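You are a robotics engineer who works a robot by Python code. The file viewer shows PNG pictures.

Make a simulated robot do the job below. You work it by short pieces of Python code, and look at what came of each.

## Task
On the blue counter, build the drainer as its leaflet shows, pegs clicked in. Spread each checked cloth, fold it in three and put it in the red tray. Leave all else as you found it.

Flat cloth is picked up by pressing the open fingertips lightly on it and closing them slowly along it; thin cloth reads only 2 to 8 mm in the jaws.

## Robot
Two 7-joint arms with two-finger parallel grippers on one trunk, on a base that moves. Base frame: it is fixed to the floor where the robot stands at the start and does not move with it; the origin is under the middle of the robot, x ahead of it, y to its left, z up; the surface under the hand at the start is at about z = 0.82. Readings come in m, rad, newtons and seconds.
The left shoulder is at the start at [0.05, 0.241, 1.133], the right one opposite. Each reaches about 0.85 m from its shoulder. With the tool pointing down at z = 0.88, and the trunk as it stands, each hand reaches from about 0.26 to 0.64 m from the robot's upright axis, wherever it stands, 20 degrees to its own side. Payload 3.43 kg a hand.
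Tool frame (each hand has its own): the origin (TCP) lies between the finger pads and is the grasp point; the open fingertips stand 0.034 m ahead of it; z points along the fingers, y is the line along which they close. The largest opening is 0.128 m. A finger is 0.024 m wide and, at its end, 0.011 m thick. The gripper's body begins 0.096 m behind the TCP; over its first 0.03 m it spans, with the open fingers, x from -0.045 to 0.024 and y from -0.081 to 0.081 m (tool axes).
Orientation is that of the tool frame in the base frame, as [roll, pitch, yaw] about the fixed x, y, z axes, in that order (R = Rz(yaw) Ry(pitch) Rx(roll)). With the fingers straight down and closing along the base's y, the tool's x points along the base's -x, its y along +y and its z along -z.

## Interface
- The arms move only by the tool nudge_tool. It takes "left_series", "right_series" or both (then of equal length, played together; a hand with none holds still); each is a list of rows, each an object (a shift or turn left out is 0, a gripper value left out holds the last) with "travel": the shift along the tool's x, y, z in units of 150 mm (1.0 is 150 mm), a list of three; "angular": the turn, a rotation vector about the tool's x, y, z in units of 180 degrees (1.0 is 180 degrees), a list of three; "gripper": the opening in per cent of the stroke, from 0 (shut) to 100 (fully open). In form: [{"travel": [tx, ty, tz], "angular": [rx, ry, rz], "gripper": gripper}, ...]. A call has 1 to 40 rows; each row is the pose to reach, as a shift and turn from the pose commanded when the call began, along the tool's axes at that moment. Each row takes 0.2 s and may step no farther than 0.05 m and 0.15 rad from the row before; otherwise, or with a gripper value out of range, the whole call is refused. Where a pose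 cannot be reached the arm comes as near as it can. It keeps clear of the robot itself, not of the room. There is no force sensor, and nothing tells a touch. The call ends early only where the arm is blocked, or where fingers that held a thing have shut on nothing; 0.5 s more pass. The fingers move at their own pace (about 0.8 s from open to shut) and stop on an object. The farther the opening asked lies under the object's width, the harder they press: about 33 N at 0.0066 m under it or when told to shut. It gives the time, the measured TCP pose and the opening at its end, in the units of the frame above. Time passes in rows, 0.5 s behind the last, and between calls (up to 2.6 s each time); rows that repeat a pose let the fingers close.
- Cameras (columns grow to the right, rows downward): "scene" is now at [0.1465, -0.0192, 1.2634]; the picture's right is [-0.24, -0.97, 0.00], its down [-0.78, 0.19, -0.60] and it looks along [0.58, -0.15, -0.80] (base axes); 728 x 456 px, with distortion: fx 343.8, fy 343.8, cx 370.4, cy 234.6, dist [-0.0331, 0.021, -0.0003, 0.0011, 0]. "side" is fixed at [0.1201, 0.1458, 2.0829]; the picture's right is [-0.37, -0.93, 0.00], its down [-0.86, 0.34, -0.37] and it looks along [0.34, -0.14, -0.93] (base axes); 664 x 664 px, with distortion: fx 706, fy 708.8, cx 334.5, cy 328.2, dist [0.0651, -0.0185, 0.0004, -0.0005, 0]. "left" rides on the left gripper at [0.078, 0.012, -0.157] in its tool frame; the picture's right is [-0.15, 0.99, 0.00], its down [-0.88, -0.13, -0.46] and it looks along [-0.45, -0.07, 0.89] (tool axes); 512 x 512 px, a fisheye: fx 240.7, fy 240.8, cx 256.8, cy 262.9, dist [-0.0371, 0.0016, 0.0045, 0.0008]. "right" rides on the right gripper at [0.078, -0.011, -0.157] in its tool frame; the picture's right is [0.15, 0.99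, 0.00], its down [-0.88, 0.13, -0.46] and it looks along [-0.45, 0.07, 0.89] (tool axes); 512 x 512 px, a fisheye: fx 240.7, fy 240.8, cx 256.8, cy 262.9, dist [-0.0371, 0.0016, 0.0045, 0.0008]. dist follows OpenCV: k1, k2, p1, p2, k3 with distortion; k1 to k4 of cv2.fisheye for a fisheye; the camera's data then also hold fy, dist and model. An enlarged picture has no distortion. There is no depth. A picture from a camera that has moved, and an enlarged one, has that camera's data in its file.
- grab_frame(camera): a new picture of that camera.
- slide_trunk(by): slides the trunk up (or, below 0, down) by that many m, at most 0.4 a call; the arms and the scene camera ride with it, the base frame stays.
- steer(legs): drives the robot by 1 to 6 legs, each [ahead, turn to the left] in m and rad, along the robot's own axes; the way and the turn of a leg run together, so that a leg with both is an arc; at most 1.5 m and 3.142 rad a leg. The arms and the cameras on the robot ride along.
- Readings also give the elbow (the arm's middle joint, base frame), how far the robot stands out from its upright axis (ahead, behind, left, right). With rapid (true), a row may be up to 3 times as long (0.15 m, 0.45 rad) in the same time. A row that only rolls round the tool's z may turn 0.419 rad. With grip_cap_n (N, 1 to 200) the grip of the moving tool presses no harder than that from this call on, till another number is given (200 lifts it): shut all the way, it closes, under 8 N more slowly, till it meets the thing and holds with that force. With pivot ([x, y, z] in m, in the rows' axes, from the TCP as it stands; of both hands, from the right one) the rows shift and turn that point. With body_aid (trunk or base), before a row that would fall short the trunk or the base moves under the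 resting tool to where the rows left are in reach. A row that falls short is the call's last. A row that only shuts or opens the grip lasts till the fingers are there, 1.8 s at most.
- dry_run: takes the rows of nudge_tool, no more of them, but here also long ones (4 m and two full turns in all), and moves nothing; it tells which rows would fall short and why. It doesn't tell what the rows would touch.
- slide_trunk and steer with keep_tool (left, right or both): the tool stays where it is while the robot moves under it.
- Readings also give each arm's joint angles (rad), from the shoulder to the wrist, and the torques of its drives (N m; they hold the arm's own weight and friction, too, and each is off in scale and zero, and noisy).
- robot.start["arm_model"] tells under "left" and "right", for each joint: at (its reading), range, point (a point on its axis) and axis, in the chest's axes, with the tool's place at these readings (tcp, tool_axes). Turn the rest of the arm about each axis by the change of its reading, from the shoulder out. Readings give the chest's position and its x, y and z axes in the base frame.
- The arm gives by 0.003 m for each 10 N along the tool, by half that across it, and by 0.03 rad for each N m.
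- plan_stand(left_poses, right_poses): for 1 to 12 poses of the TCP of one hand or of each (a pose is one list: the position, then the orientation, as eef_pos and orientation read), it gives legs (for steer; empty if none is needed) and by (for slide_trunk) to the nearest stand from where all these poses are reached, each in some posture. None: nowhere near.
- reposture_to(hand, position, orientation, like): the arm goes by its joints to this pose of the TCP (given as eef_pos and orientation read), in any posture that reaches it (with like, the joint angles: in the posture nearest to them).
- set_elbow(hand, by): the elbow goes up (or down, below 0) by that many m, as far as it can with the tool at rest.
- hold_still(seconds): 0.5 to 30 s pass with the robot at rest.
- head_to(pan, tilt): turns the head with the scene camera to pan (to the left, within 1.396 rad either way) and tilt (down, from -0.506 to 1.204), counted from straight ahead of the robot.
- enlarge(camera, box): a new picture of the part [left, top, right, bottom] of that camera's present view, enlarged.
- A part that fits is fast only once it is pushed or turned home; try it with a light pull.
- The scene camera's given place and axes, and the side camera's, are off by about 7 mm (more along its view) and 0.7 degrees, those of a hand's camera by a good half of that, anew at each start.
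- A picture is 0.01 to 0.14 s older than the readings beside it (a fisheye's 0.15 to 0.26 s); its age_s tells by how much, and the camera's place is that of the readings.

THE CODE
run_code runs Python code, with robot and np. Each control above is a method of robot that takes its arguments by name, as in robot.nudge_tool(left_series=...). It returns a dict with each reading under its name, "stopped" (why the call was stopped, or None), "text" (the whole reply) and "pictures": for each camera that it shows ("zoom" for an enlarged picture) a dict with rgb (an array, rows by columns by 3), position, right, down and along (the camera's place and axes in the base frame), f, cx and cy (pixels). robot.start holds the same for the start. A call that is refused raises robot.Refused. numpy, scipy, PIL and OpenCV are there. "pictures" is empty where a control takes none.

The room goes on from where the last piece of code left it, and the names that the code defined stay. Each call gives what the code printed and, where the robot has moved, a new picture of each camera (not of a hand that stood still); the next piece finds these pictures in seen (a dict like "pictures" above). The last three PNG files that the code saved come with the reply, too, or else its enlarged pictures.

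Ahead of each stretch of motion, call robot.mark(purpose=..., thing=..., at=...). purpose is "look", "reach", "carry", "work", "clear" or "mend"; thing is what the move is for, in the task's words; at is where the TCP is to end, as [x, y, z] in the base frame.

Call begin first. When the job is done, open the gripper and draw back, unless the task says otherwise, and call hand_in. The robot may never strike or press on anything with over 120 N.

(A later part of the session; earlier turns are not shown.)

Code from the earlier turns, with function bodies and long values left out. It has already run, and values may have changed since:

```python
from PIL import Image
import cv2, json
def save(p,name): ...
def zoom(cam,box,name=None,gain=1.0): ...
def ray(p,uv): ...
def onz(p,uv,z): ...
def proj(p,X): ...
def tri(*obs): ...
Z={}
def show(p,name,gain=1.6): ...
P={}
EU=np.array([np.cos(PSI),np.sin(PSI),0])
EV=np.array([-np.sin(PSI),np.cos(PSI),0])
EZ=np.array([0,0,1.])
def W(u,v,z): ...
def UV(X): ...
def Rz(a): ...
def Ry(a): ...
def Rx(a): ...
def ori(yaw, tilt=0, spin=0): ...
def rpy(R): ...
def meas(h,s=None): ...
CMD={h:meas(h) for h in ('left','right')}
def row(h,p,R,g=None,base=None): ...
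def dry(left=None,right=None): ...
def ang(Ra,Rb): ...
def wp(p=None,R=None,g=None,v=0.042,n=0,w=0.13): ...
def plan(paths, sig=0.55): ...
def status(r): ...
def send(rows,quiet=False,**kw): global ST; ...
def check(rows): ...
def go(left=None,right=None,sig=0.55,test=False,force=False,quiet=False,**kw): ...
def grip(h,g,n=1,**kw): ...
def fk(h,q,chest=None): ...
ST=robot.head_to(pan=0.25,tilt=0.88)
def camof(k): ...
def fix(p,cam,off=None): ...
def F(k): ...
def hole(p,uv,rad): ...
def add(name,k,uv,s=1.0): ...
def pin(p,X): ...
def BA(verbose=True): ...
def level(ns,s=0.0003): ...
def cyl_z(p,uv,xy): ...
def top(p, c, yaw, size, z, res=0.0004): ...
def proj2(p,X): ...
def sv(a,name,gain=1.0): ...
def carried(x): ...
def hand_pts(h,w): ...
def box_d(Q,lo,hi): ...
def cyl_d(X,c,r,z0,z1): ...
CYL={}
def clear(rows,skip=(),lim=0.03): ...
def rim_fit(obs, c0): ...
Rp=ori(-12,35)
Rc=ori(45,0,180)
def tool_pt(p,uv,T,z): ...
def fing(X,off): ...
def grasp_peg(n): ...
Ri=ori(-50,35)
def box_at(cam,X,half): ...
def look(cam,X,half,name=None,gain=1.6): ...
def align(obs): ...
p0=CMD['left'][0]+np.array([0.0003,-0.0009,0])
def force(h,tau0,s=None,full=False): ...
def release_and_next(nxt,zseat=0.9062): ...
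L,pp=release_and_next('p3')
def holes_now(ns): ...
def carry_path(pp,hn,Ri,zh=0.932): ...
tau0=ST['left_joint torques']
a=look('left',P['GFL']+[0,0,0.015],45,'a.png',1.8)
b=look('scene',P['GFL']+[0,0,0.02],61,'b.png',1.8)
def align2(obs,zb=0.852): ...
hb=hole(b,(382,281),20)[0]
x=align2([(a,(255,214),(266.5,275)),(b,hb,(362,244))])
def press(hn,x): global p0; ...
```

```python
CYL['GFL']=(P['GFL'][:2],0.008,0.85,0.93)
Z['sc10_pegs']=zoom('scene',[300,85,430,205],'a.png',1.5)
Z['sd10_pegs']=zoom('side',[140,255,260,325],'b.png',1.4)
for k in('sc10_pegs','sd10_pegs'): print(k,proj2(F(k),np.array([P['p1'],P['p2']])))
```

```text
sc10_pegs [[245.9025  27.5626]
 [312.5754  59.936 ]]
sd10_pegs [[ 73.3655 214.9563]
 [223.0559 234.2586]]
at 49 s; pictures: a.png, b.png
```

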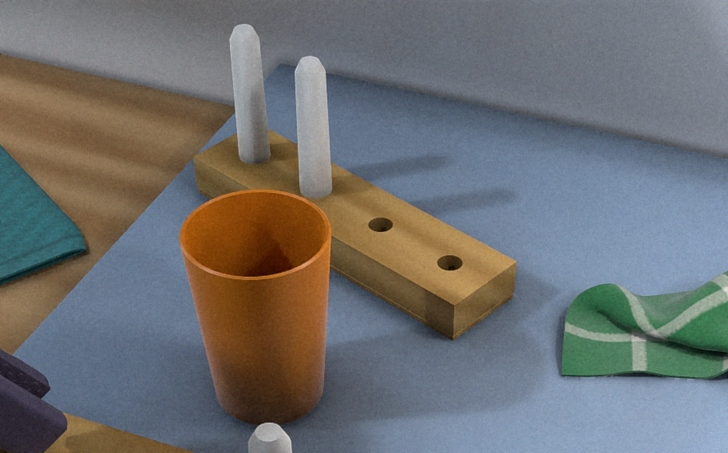

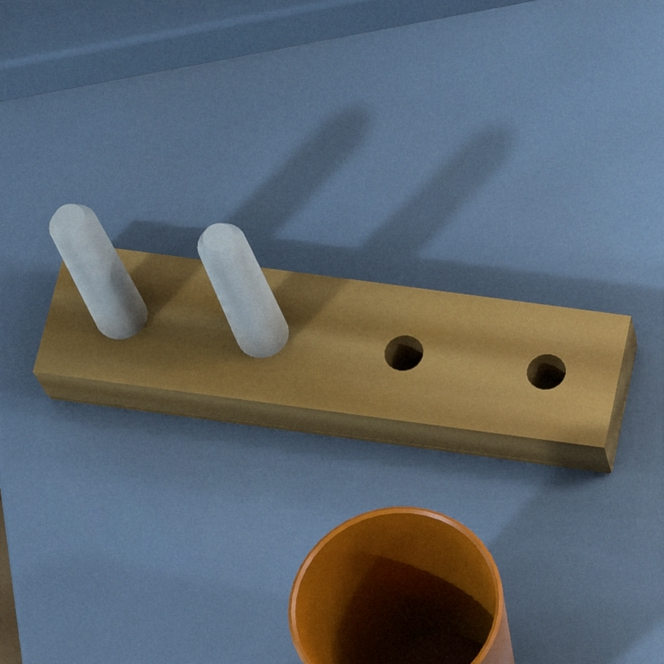

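```python
def next_peg(nxt,zseat=0.9068):
    p=CMD['left'][0].copy();p[2]=zseat
    pp=np.array([*P[nxt][:2],0.898])
    robot.mark(purpose='reach',thing='peg',at=pp.tolist())
    L=[wp(p,n=1),wp(p,g=28,n=2),wp(p+[0,0,0.085],v=0.035),wp(pp-0.115*Rp[:,2]+[0,0,0.01],Rp),wp(pp-0.05*Rp[:,2],Rp,v=0.03),wp(pp,Rp,v=0.022)]
    rows=go(left=L,test=True);clear(rows,lim=0.025)
    return L,pp
def carry_path(pp,hn,Ri,zh=0.932):
    h=P[hn]+np.array([0.0005,-0.0025,0])
    return [wp(pp+[0,0,0.034],v=0.014),wp(pp+[0,0,0.115]-0.07*EU,v=0.035),wp([*(0.75*h[:2]+0.25*pp[:2]),1.025],Ri),wp([*h[:2],1.0],Ri,v=0.03),wp([*h[:2],zh],Ri,v=0.025)]
L,pp=next_peg('p2')
Ri2=ori(-72,35)
old=CMD['left'];rows=plan({'left':L});CMD['left']=(pp,Rp);rows2=plan({'left':carry_path(pp,'GNR',Ri2)});CMD['left']=old
print(check({'left':rows['left']+rows2['left']}));clear(rows2,skip=['p2'],lim=0.04)
def peg_clear(rows):
    X=np.array([r_[0] for r_ in rows['left']])
    print({n:round(min(cyl_d(X-[0,0,dz],*c).min() for dz in (0.073,0.05,0.02))-0.008,3) for n,c in CYL.items() if n in('c1','GFR','GFL','GNR','knob')})
peg_clear(rows2)
```

```text
18 rows: every row is in reach
clearance: {'l:p1': (0.005, 17), 'l:p2': (0.01, 17), 'l:GFL': (-0.002, 0)}
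every row is in reach
clearance: {'l:shelf': (0.02, 3), 'l:p1': (0.014, 0)}
{'c1': np.float64(0.023), 'knob': np.float64(0.051), 'GFR': np.float64(0.018), 'GFL': np.float64(0.086)}
at 49 s; pictures: scene, side
```

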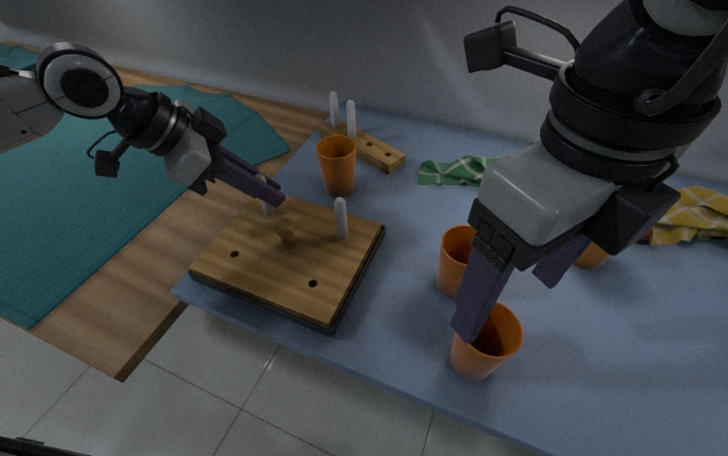

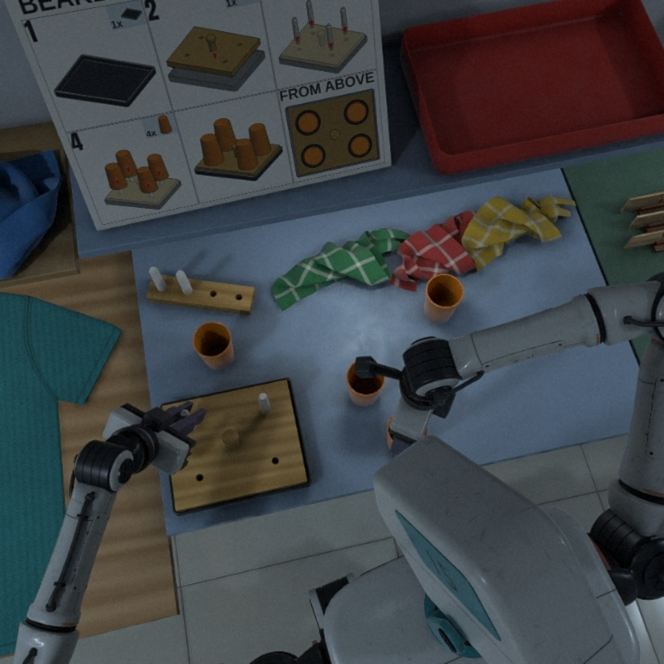

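```python
go(left=L,quiet=True);grip('left',0,quiet=True);print(ST['left_gripper_width'])
assert 0.013<ST['left_gripper_width']<0.018
holes_now(['GNL','GNR']);CYL.pop('p2')
robot.mark(purpose='carry',thing='peg',at=[*P['GNR'][:2],0.932])
go(left=carry_path(pp,'GNR',Ri2))
tau0=ST['left_joint torques']
a=look('left',P['GNR']+[0,0,0.015],45,'a.png',1.8);b=look('scene',P['GNR']+[0,0,0.02],61,'b.png',1.8)
```

```text
0.0152
GNL [0.4016 0.2853 0.8525] [array([-0. , -0.3,  0. ]), array([ 0. , -0.4,  0. ])]
GNR [0.3814 0.1545 0.8525] [array([ 0.1, -0.3,  0. ]), array([ 0.3, -0.3,  0. ])]
t 58.7 stopped=None
 left p=[0.3816 0.1522 0.9317] dp(mm)=[-0.4  0.5 -0.3] dR(deg)=[-0.09 -0.11  0.05] w=0.0152 q=[ 0.922  1.161 -0.871  2.278  1.587 -1.199 -0.253]
 right p=[ 0.3384 -0.0716  1.    ] dp(mm)=[-0.2  0.   0. ] dR(deg)=[-0.02  0.15 -0.02] w=0.0961 q=[ 2.22   0.452 -1.89   2.053 -1.045  1.316  0.649]
at 59 s; pictures: scene, left, side, c.png, a.png, b.png
```

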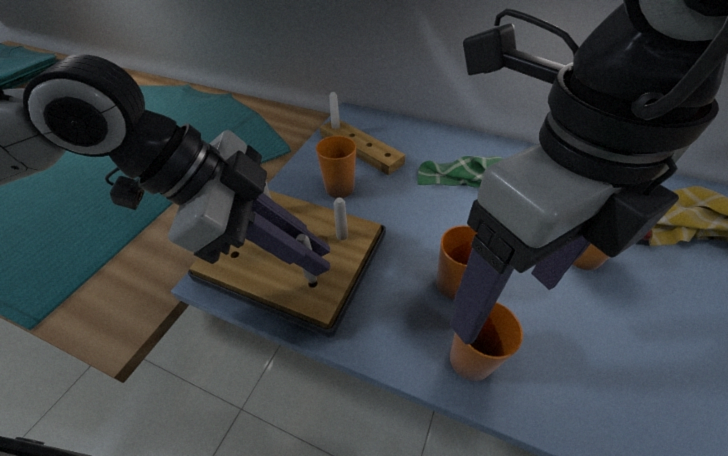

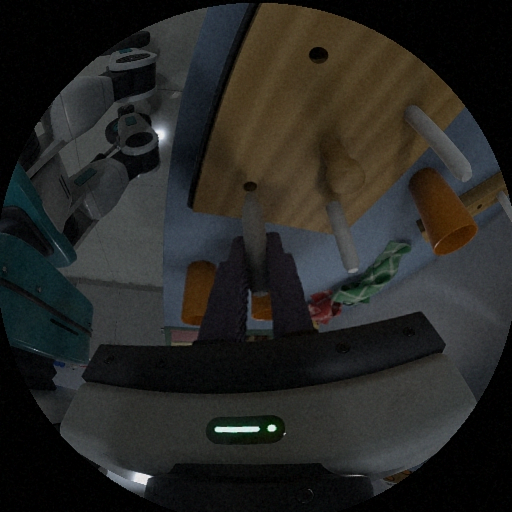

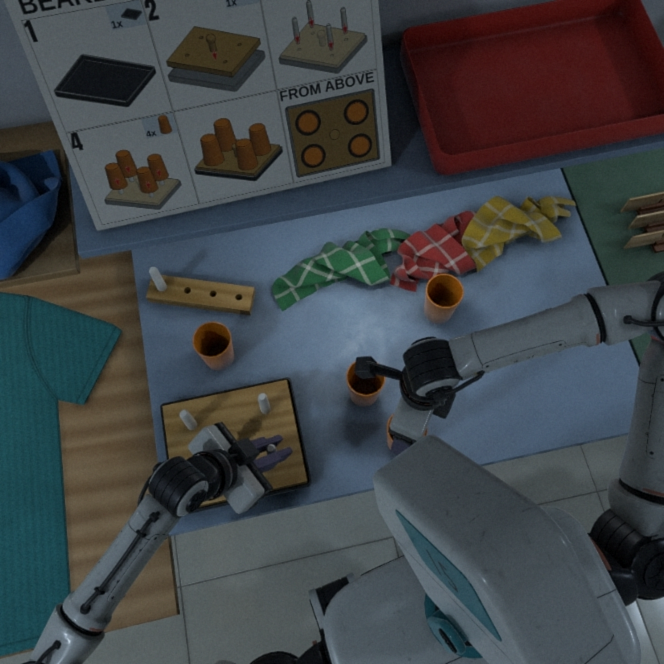

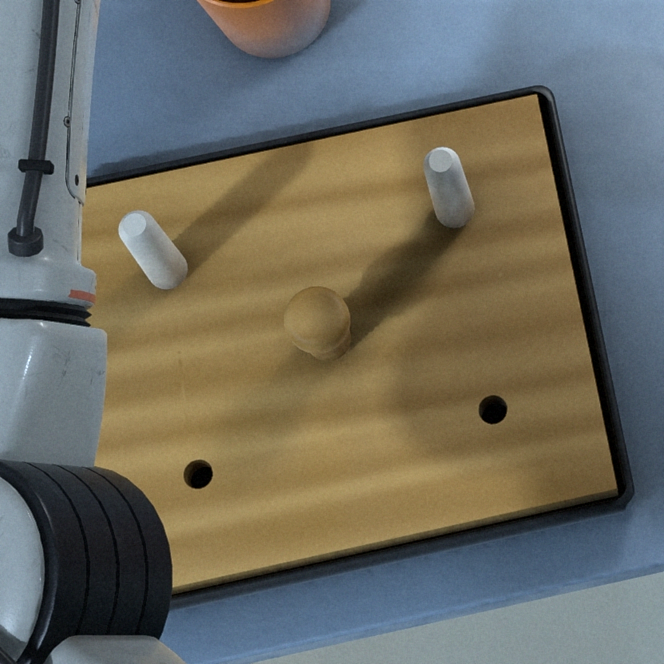

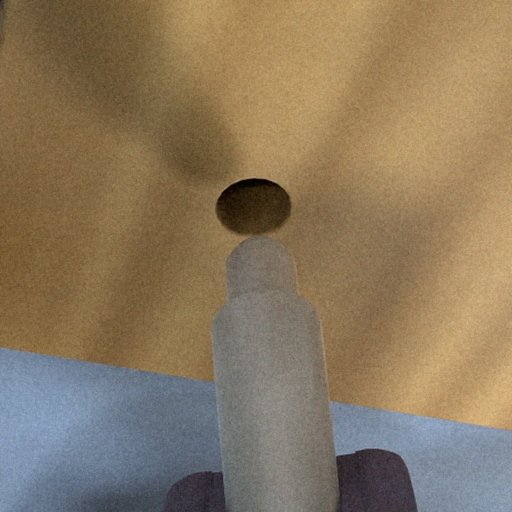

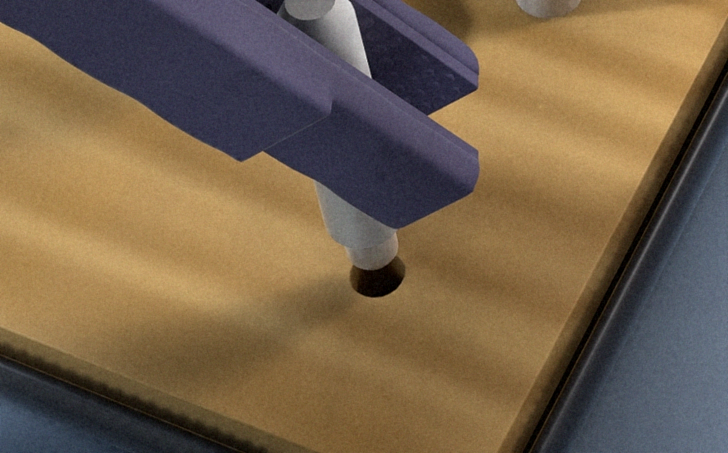

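```python
x=align2([(a,(253.5,207),(262,278)),(b,(377.5,274),(372,247))])
assert np.linalg.norm(x)<0.003
press('GNR',x)
```

```text
offsets mm [ 0.23 -0.25] xy [ 0.27 -0.13]
t 60.7 stopped=None
 left p=[0.3817 0.1519 0.9065] dp(mm)=[-0.1  0.1 18.5] dR(deg)=[-0.65 -0.63  0.  ] w=0.0154 q=[ 0.85   1.168 -0.899  2.264  1.532 -1.129 -0.297]
 right p=[ 0.3363 -0.072   1.0003] dp(mm)=[-2.3 -0.4  0.3] dR(deg)=[ 0.1  -0.06 -0.02] w=0.0961 q=[ 2.218  0.452 -1.892  2.054 -1.049  1.314  0.651]
[  4.6764  -4.8551 -41.6638]
t 61.9 stopped=None
 left p=[0.3817 0.1526 0.9082] dp(mm)=[-0.1  0.8 -1.3] dR(deg)=[0.05 0.19 0.06] w=0.0152 q=[ 0.866  1.161 -0.894  2.267  1.539 -1.161 -0.278]
 right p=[ 0.3386 -0.0715  1.0006] dp(mm)=[-0.   0.1  0.6] dR(deg)=[-0.02  0.15 -0.02] w=0.0961 q=[ 2.222  0.452 -1.89   2.051 -1.044  1.318  0.649]
[ 0.519  -0.0072  3.375 ]
at 62 s; pictures: scene, left, side, a.png, b.png, c.png
```

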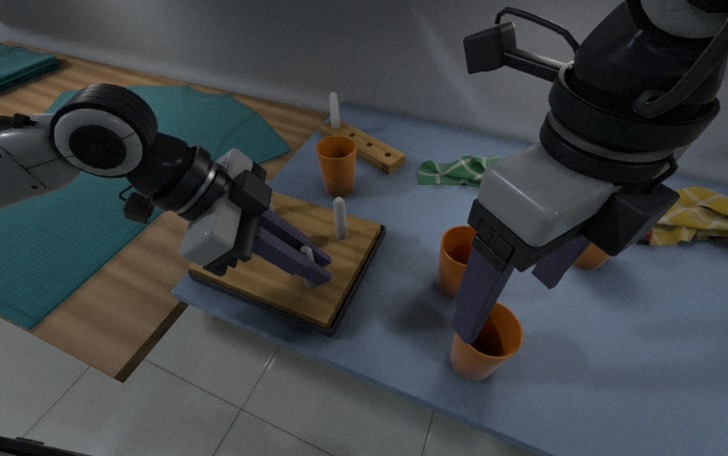

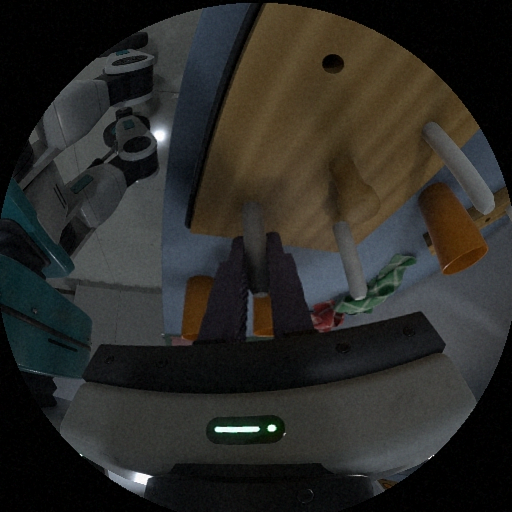

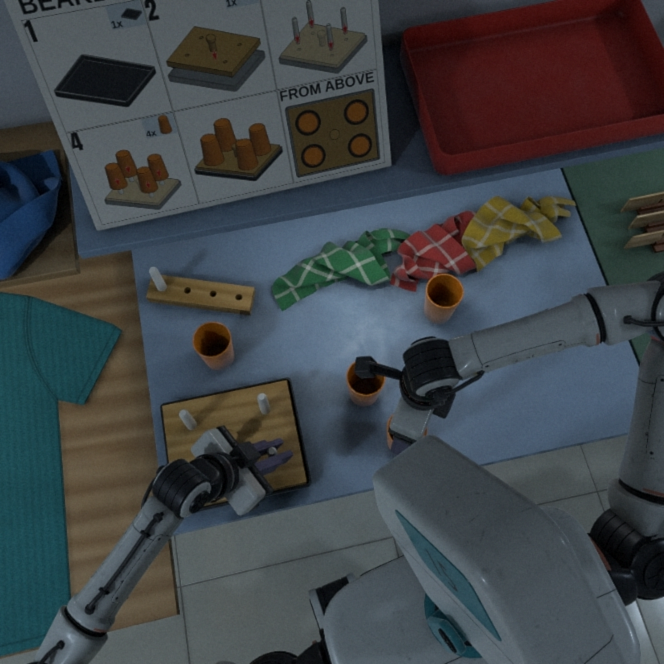

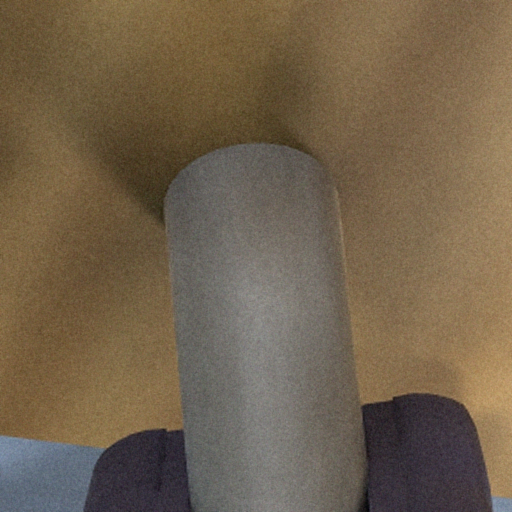

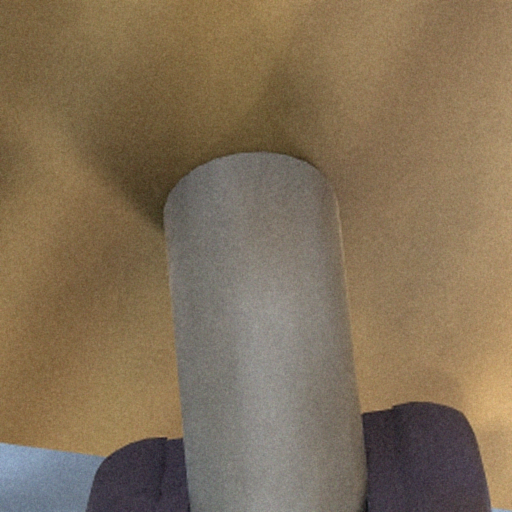

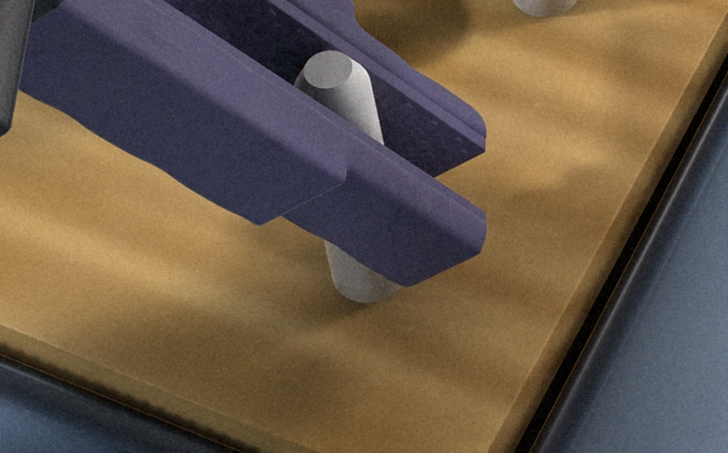

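```python
CYL['GNR']=(P['GNR'][:2],0.008,0.85,0.93)
Rp=ori(-12,40);Ri3=ori(-55,40)
L,pp=next_peg('p1')
old=CMD['left'];rows=plan({'left':L});CMD['left']=(pp,Rp);rows2=plan({'left':carry_path(pp,'GNL',Ri3)});CMD['left']=old
print(check({'left':rows['left']+rows2['left']}));clear(rows2,skip=['p1'],lim=0.04);peg_clear(rows2)
```

```text
21 rows: every row is in reach
clearance: {'l:p1': (0.01, 17), 'l:GNR': (-0.001, 0)}
every row is in reach
clearance: {'l:shelf': (0.027, 4), 'l:knob': (0.038, 18)}
{'c1': np.float64(0.047), 'knob': np.float64(0.057), 'GFR': np.float64(0.121), 'GFL': np.float64(0.012), 'GNR': np.float64(0.114)}
at 62 s; pictures: scene, side
```

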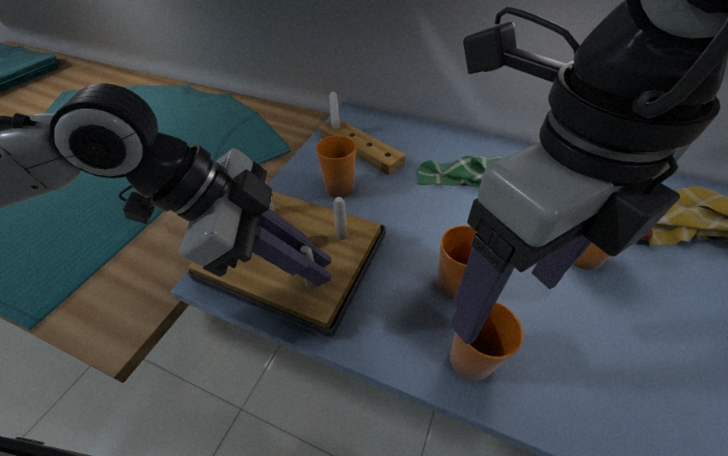

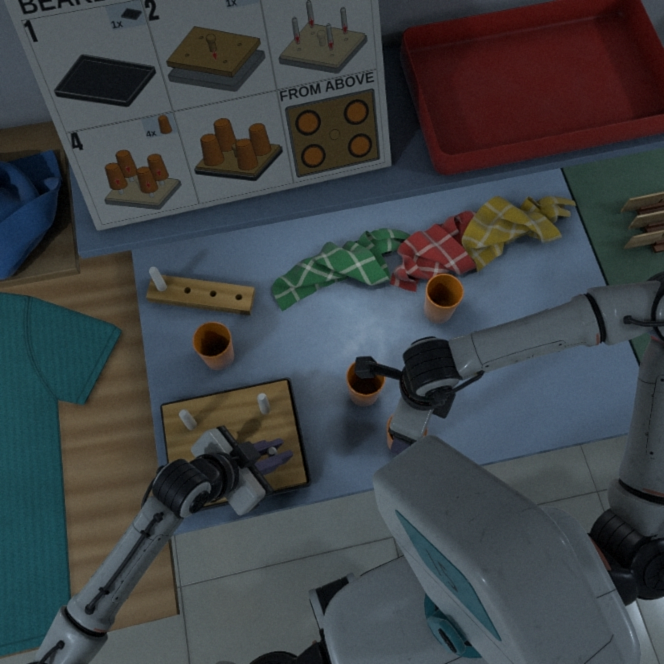

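```python
go(left=L,quiet=True);grip('left',0,quiet=True);print(ST['left_gripper_width'])
assert 0.013<ST['left_gripper_width']<0.018
holes_now(['GNL']);CYL.pop('p1')
robot.mark(purpose='carry',thing='peg',at=[*P['GNL'][:2],0.932])
cp=carry_path(pp,'GNL',Ri3);cp[2]['p'][2]+=0.012
go(left=cp)
tau0=ST['left_joint torques']
a=look('left',P['GNL']+[0,0,0.015],45,'a.png',1.8);b=look('scene',P['GNL']+[0,0,0.02],61,'b.png',1.8)
```

```text
0.0152
GNL [0.4016 0.2849 0.8525] [array([0.2, 0.8, 0. ]), array([0.4, 0.7, 0. ])]
t 71.7 stopped=None
 left p=[0.4021 0.2838 0.932 ] dp(mm)=[-0.2  0.5  0. ] dR(deg)=[ 0.24 -0.03  0.04] w=0.0152 q=[ 0.745  1.648 -0.85   2.196  1.892 -0.826 -0.541]
 right p=[ 0.3384 -0.0716  1.    ] dp(mm)=[-0.2  0.   0. ] dR(deg)=[-0.02  0.15 -0.02] w=0.0961 q=[ 2.22   0.452 -1.89   2.053 -1.045  1.316  0.649]
at 72 s; pictures: scene, left, side, c.png, a.png, b.png
```

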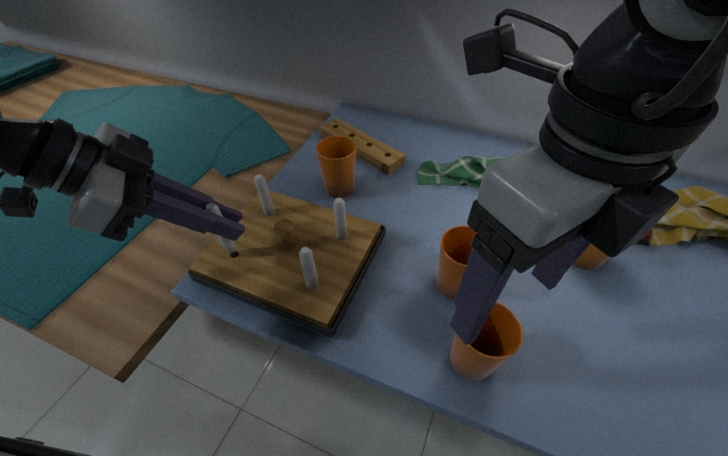

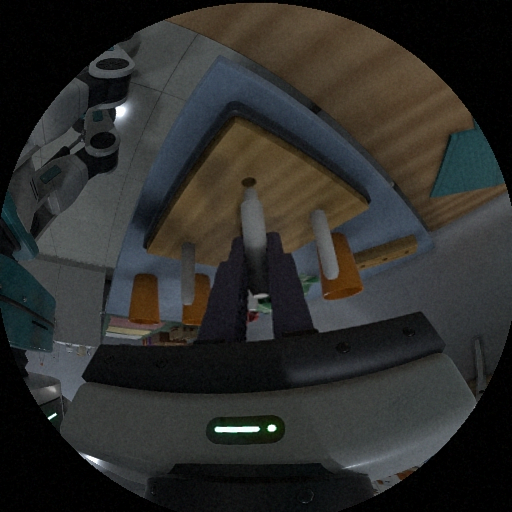

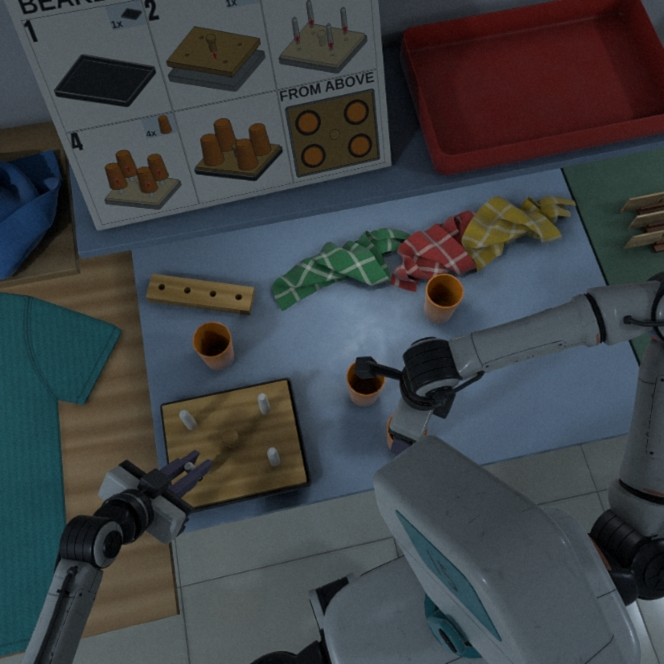

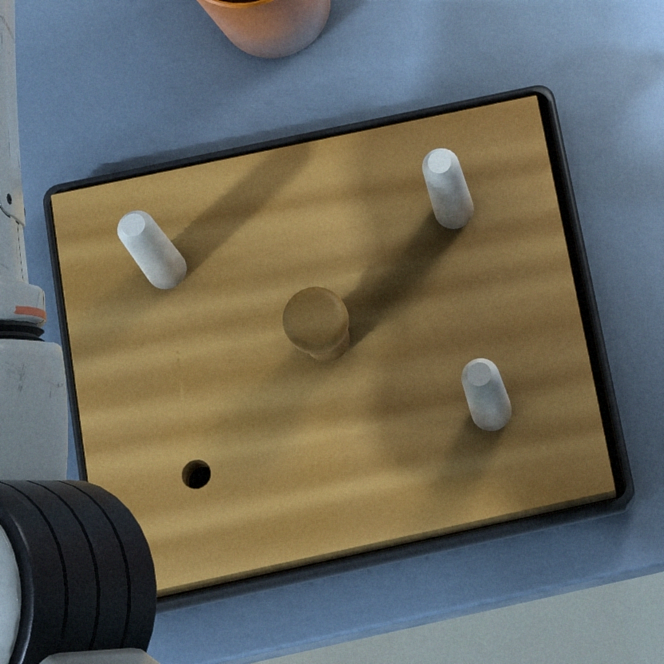

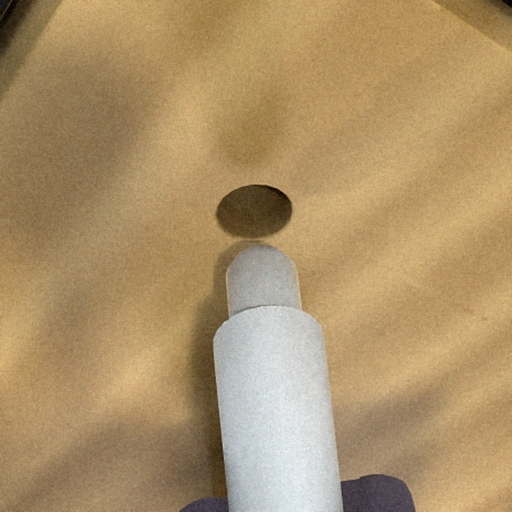

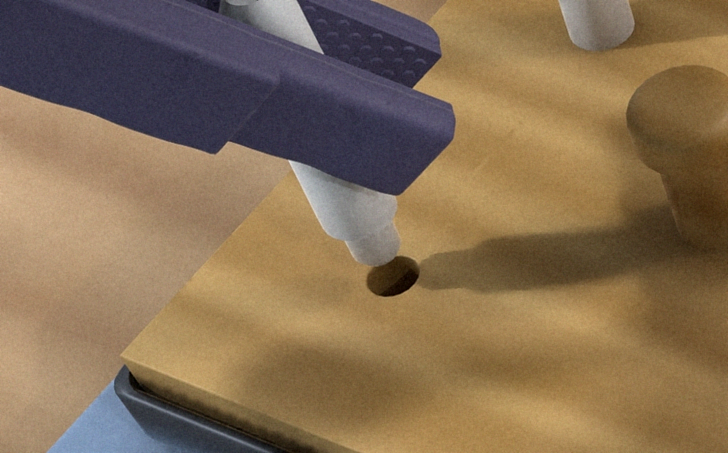

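```python
x=align2([(a,(254.5,211),(263,285)),(b,(393,276),(374,243))])
assert np.linalg.norm(x)<0.003
press('GNL',x)
```

```text
offsets mm [0.09 0.45] xy [-0.18  0.47]
t 73.7 stopped=None
 left p=[0.4029 0.2829 0.9061] dp(mm)=[ 0.5  0.1 18.1] dR(deg)=[-0.01 -0.47 -0.01] w=0.0152 q=[ 0.693  1.625 -0.894  2.176  1.854 -0.749 -0.574]
 right p=[ 0.3362 -0.0725  1.0004] dp(mm)=[-2.4 -0.9  0.4] dR(deg)=[ 0.15 -0.02 -0.02] w=0.0961 q=[ 2.22   0.452 -1.892  2.053 -1.049  1.314  0.651]
[  8.0752  -3.2381 -37.7107]
t 74.8 stopped=None
 left p=[0.403  0.2826 0.908 ] dp(mm)=[ 0.6 -0.2 -1.5] dR(deg)=[ 0.28  0.11 -0.04] w=0.0152 q=[ 0.7    1.627 -0.881  2.187  1.847 -0.771 -0.552]
 right p=[ 0.3386 -0.0715  1.0005] dp(mm)=[-0.   0.1  0.5] dR(deg)=[-0.02  0.15 -0.02] w=0.0961 q=[ 2.222  0.452 -1.89   2.051 -1.044  1.318  0.649]
[-0.3723  0.7352  4.268 ]
at 75 s; pictures: scene, left, side, a.png, b.png, c.png
```

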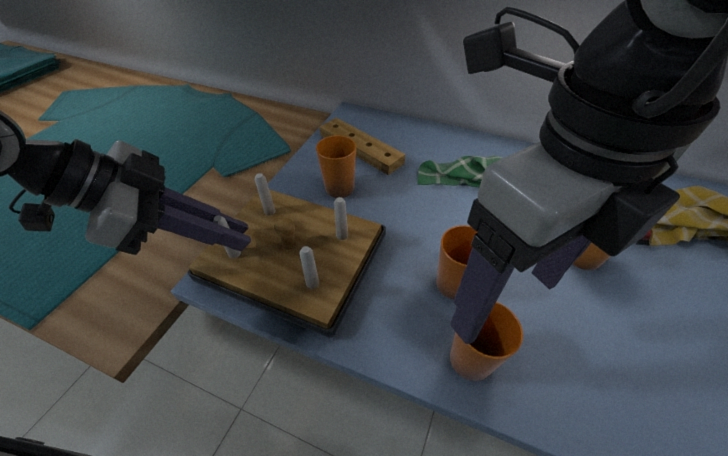

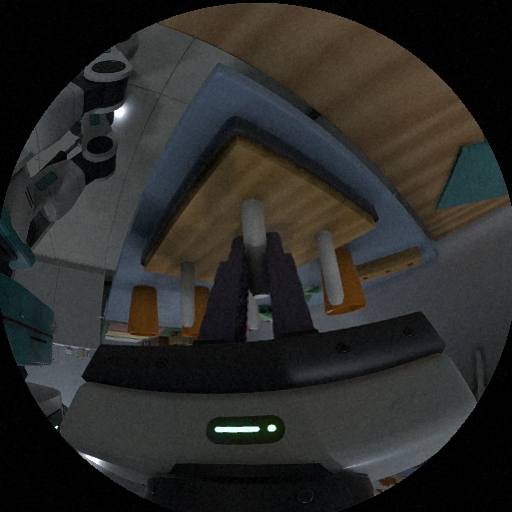

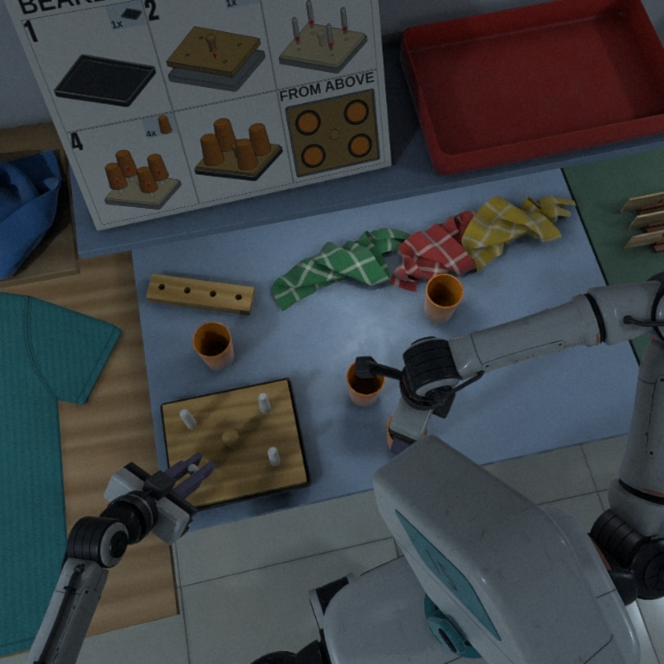

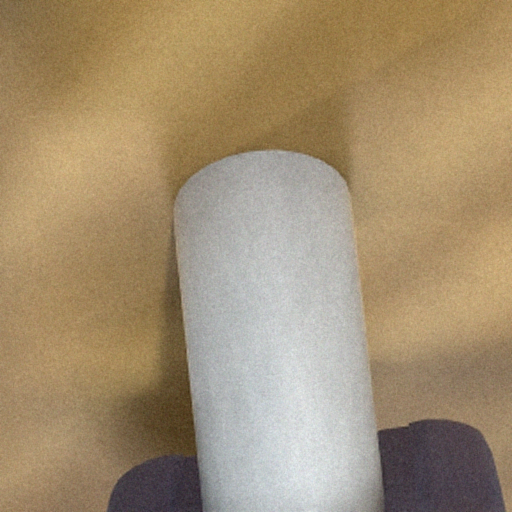

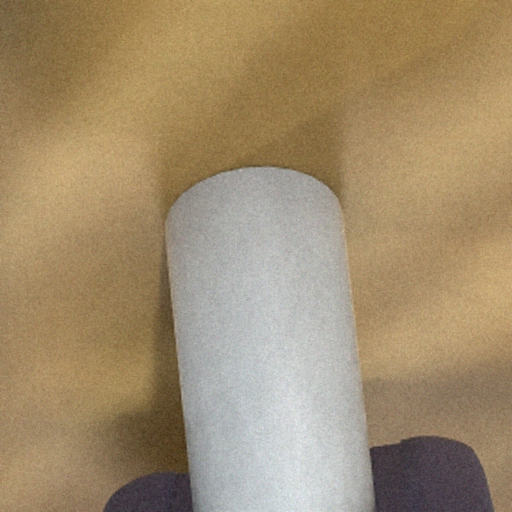

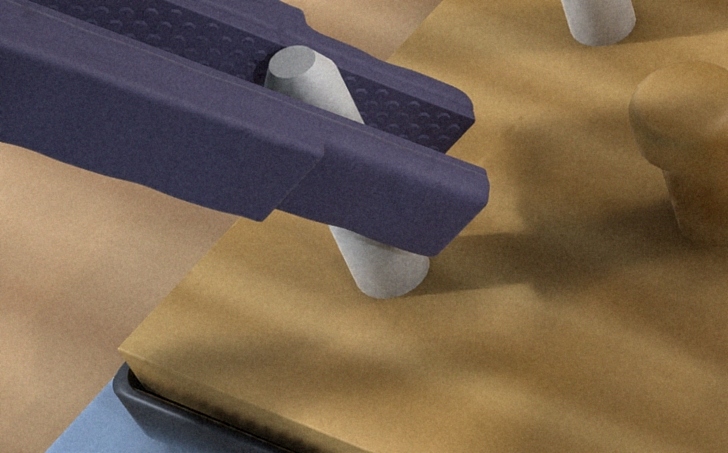

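```python
CYL['GNL']=(P['GNL'][:2],0.008,0.85,0.93)
def frame(z,x):
    z=np.array(z,float);z/=np.linalg.norm(z);x=np.array(x,float);x-=z*(x@z);x/=np.linalg.norm(x);return np.stack([x,np.cross(z,x),z],1)
RhR=frame([0,1,0],[1,0,0]);RhL=frame([0,-1,0],[-1,0,0])
HR=np.array([0.42,-0.03,1.08]);HL=HR+[0,0.093-0.011,0]   # rim 2 mm behind the giver's TCP; base 11 mm behind the taker's
Rpl=ori(-9)
def seq(*steps):
    # plans several stretches one after the other without moving
    old=dict(CMD);allr={'left':[],'right':[]}
    for s in steps:
        rows=plan(s);n=len(list(rows.values())[0])
        for h in allr:
            allr[h]+=rows.get(h,[(*CMD[h],None)]*n)
            CMD[h]=allr[h][-1][:2]
    CMD.update(old);return allr
pl=CMD['left'][0].copy();pl[2]=0.9065
g3=np.array([*P['c3'][:2],0.913])
s1={'left':[wp(pl,n=1),wp(pl,g=40,n=2),wp(pl+[0,0,0.085],v=0.035),wp(HL+[0,0.085,0],RhL,g=68)],'right':[wp(),wp(),wp(),wp(g3,v=0.02)]}
s2={'right':[wp(g3+[0,0,0.05],v=0.03),wp(g3+[0.0,0,0.12]),wp(HR,RhR)]}
s3={'left':[wp(HL,v=0.03)]}
def place_path(hn,R=Rpl,z=0.975):
    h=P[hn]+[0.0005,-0.002,0]
    return [wp([*h[:2],1.07],R),wp([*h[:2],z],R,v=0.03)]
g2=np.array([*P['c2'][:2],0.913])
s4={'left':[wp(n=2),wp(n=2)]+place_path('GFL'),'right':[wp(g=75,n=2),wp(HR-[0,0.06,0]),wp(g2+[0,0,0.11],Rc),wp(g2+[0,0,0.06],Rc)]}
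A=seq(s1,s2,s3,s4);print(len(A['left']),check(A));clear(A,lim=0.03)
```

```text
67 every row is in reach
clearance: {'l:GNL': (-0.002, 0), 'r:shelf': (0.022, 54), 'r:c2': (0.03, 66), 'r:c3': (0.017, 13), 'b:hands': (0.015, 44)}
at 75 s; pictures: scene, side
```

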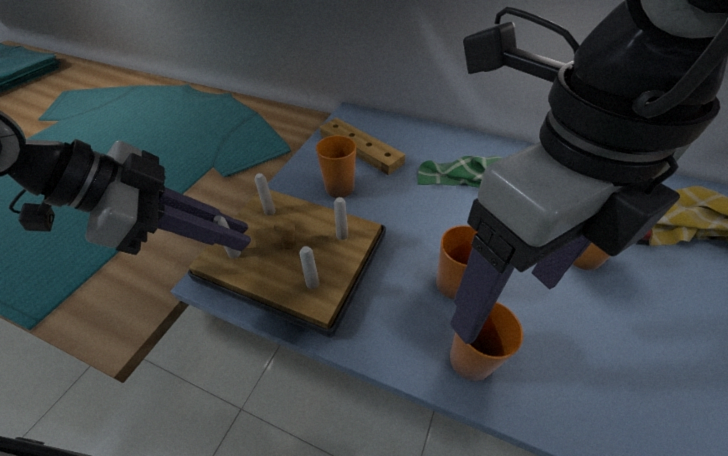

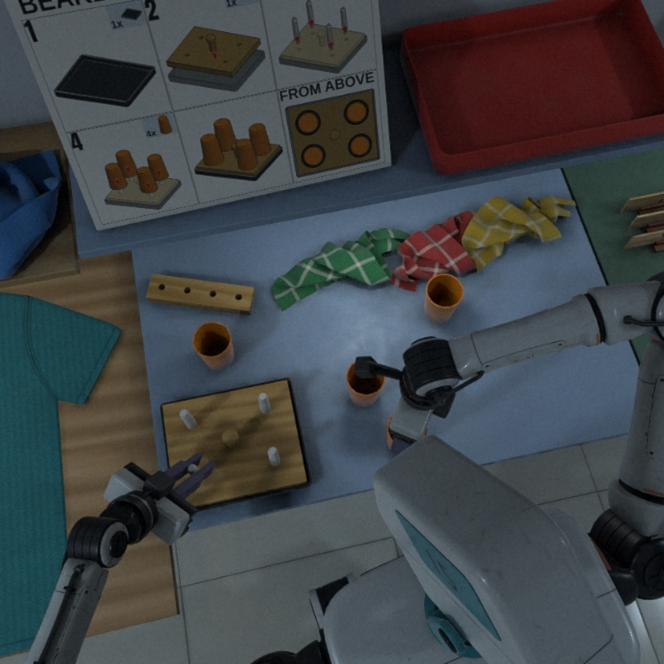

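```python
RhR=frame(EV,EU);RhL=frame(-EV,-EU)
HR=np.array([0.40,-0.03,1.08]);HL=HR+0.082*EV
s1={'left':[wp(pl,n=1),wp(pl,g=40,n=2),wp(pl+[0,0,0.085],v=0.035),wp(HL+0.085*EV,RhL,g=68)],'right':[wp(),wp(),wp(),wp(g3,v=0.02)]}
s2={'right':[wp(g3+[0,0,0.05],v=0.03),wp(g3+[0.0,0,0.12]),wp(HR,RhR)]}
s3={'left':[wp(HL,v=0.03)]}
s4={'left':[wp(n=2),wp(n=2)]+place_path('GFL'),'right':[wp(g=75,n=2),wp(HR-0.06*EV),wp(g2+[0,0,0.11],Rc),wp(g2+[0,0,0.06],Rc)]}
A=seq(s1,s2,s3,s4);print(len(A['left']),check(A));clear(A,lim=0.04)
def circ(c,r,n=60,ax=EZ):
    e1=np.cross(ax,[1,0.1,0.2]);e1/=np.linalg.norm(e1);e2=np.cross(ax,e1);t=np.linspace(0,2*np.pi,n,endpoint=False)
    return np.array(c)+r*(np.cos(t)[:,None]*e1+np.sin(t)[:,None]*e2)
def overlay(p,sets,name,gain=1.5):
    im=np.clip(np.asarray(p['rgb']).astype(float)*gain,0,255).astype(np.uint8).copy()
    for S in sets:
        for u,v in proj2(p,np.array(S)):
            if abs(u)<5000 and abs(v)<5000: cv2.circle(im,(int(round(u)),int(round(v))),1,(0,255,255),-1)
    Image.fromarray(im).save(name)
z=fix(zoom('right',[205,95,375,265]),'right');overlay(z,[circ([*P['c3'][:2],0.915],0.034),circ([*P['c2'][:2],0.915],0.034)],'a.png')
```

```text
67 every row is in reach
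clearance: {'l:knob': (0.034, 0), 'l:GFL': (0.037, 66), 'l:GNL': (-0.002, 0), 'r:c2': (0.03, 66), 'r:c3': (0.017, 13), 'b:hands': (0.015, 44)}
at 75 s; pictures: scene, side, a.png
```

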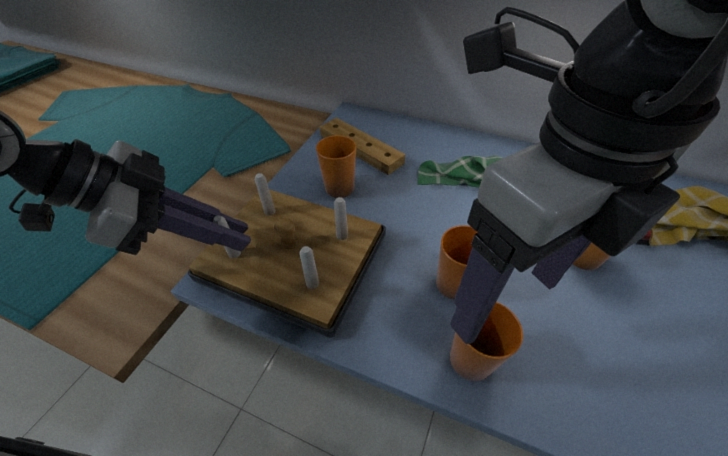

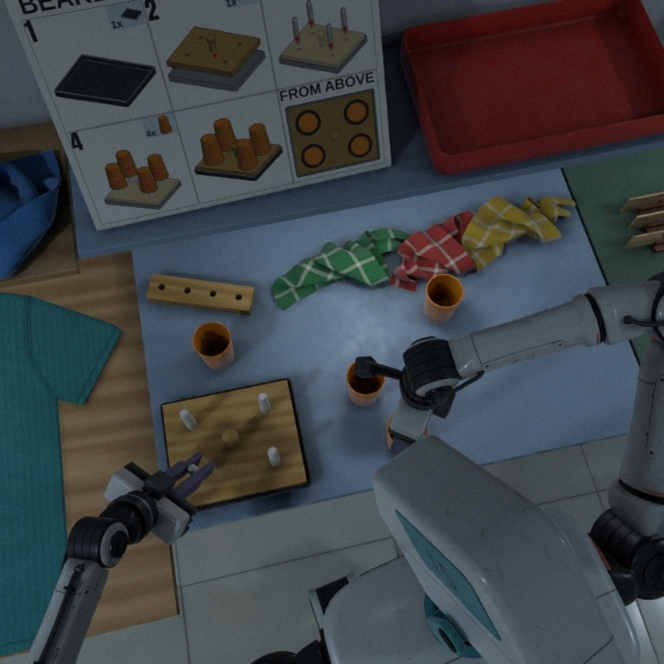

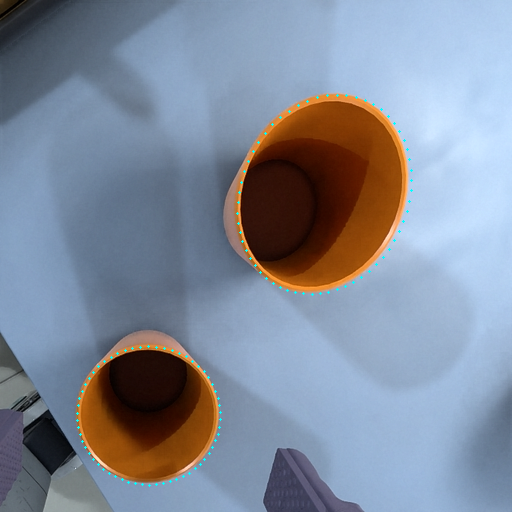

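```python
robot.mark(purpose='reach',thing='beaker',at=g3.tolist())
go(**s1)
grip('right',0,grip_cap_n=12)
CYL.pop('c3')
robot.mark(purpose='carry',thing='beaker',at=HR.tolist())
go(**s2)
def hand_looks():
    c=HR+0.045*EV
    a=look('left',c,70,'a.png',1.8);b=look('scene',c,130,'b.png',1.8);d=look('side',c,70,'c.png',1.6)
    S=[circ(HR-0.002*EV,0.0335,ax=EV),circ(HR+0.093*EV,0.027,ax=EV)]
    overlay(a,S,'a.png',1.8);overlay(b,S,'b.png',1.8);overlay(d,S,'c.png',1.8)
hand_looks()
```

```text
t 79.2 stopped=None
 left p=[0.4262 0.1347 1.0804] dp(mm)=[-0.1 -0.2  0.4] dR(deg)=[ 0.01 -0.   -0.27] w=0.0872 q=[ 0.77   0.932 -0.623  1.684  2.625 -1.274  0.293]
 right p=[ 0.3388 -0.0717  0.9133] dp(mm)=[ 0.2 -0.1  0.3] dR(deg)=[-0.02  0.15 -0.02] w=0.0961 q=[ 2.073  0.407 -2.021  2.11  -1.267  1.15   0.747]
t 82.0 stopped=None
 left p=[0.4261 0.1349 1.0802] dp(mm)=[-0.2 -0.   0.2] dR(deg)=[ 0.1  -0.19 -0.27] w=0.0872 q=[ 0.771  0.932 -0.623  1.682  2.625 -1.276  0.29 ]
 right p=[ 0.3387 -0.0717  0.9133] dp(mm)=[ 0.1 -0.1  0.3] dR(deg)=[-0.02  0.15 -0.02] w=0.0661 q=[ 2.072  0.407 -2.021  2.11  -1.267  1.15   0.747]
t 86.2 stopped=None
 left p=[0.4262 0.1349 1.0802] dp(mm)=[-0.1 -0.   0.2] dR(deg)=[ 0.1  -0.19 -0.27] w=0.0872 q=[ 0.773  0.934 -0.623  1.682  2.625 -1.276  0.291]
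 right p=[ 0.4007 -0.0302  1.0794] dp(mm)=[ 0.7 -0.2 -0.6] dR(deg)=[ 0.08 -0.13  0.05] w=0.0661 q=[ 1.22   1.121 -1.365  2.175 -0.166  0.375 -0.021]
at 86 s; pictures: scene, right, left, side, a.png, b.png, c.png
```

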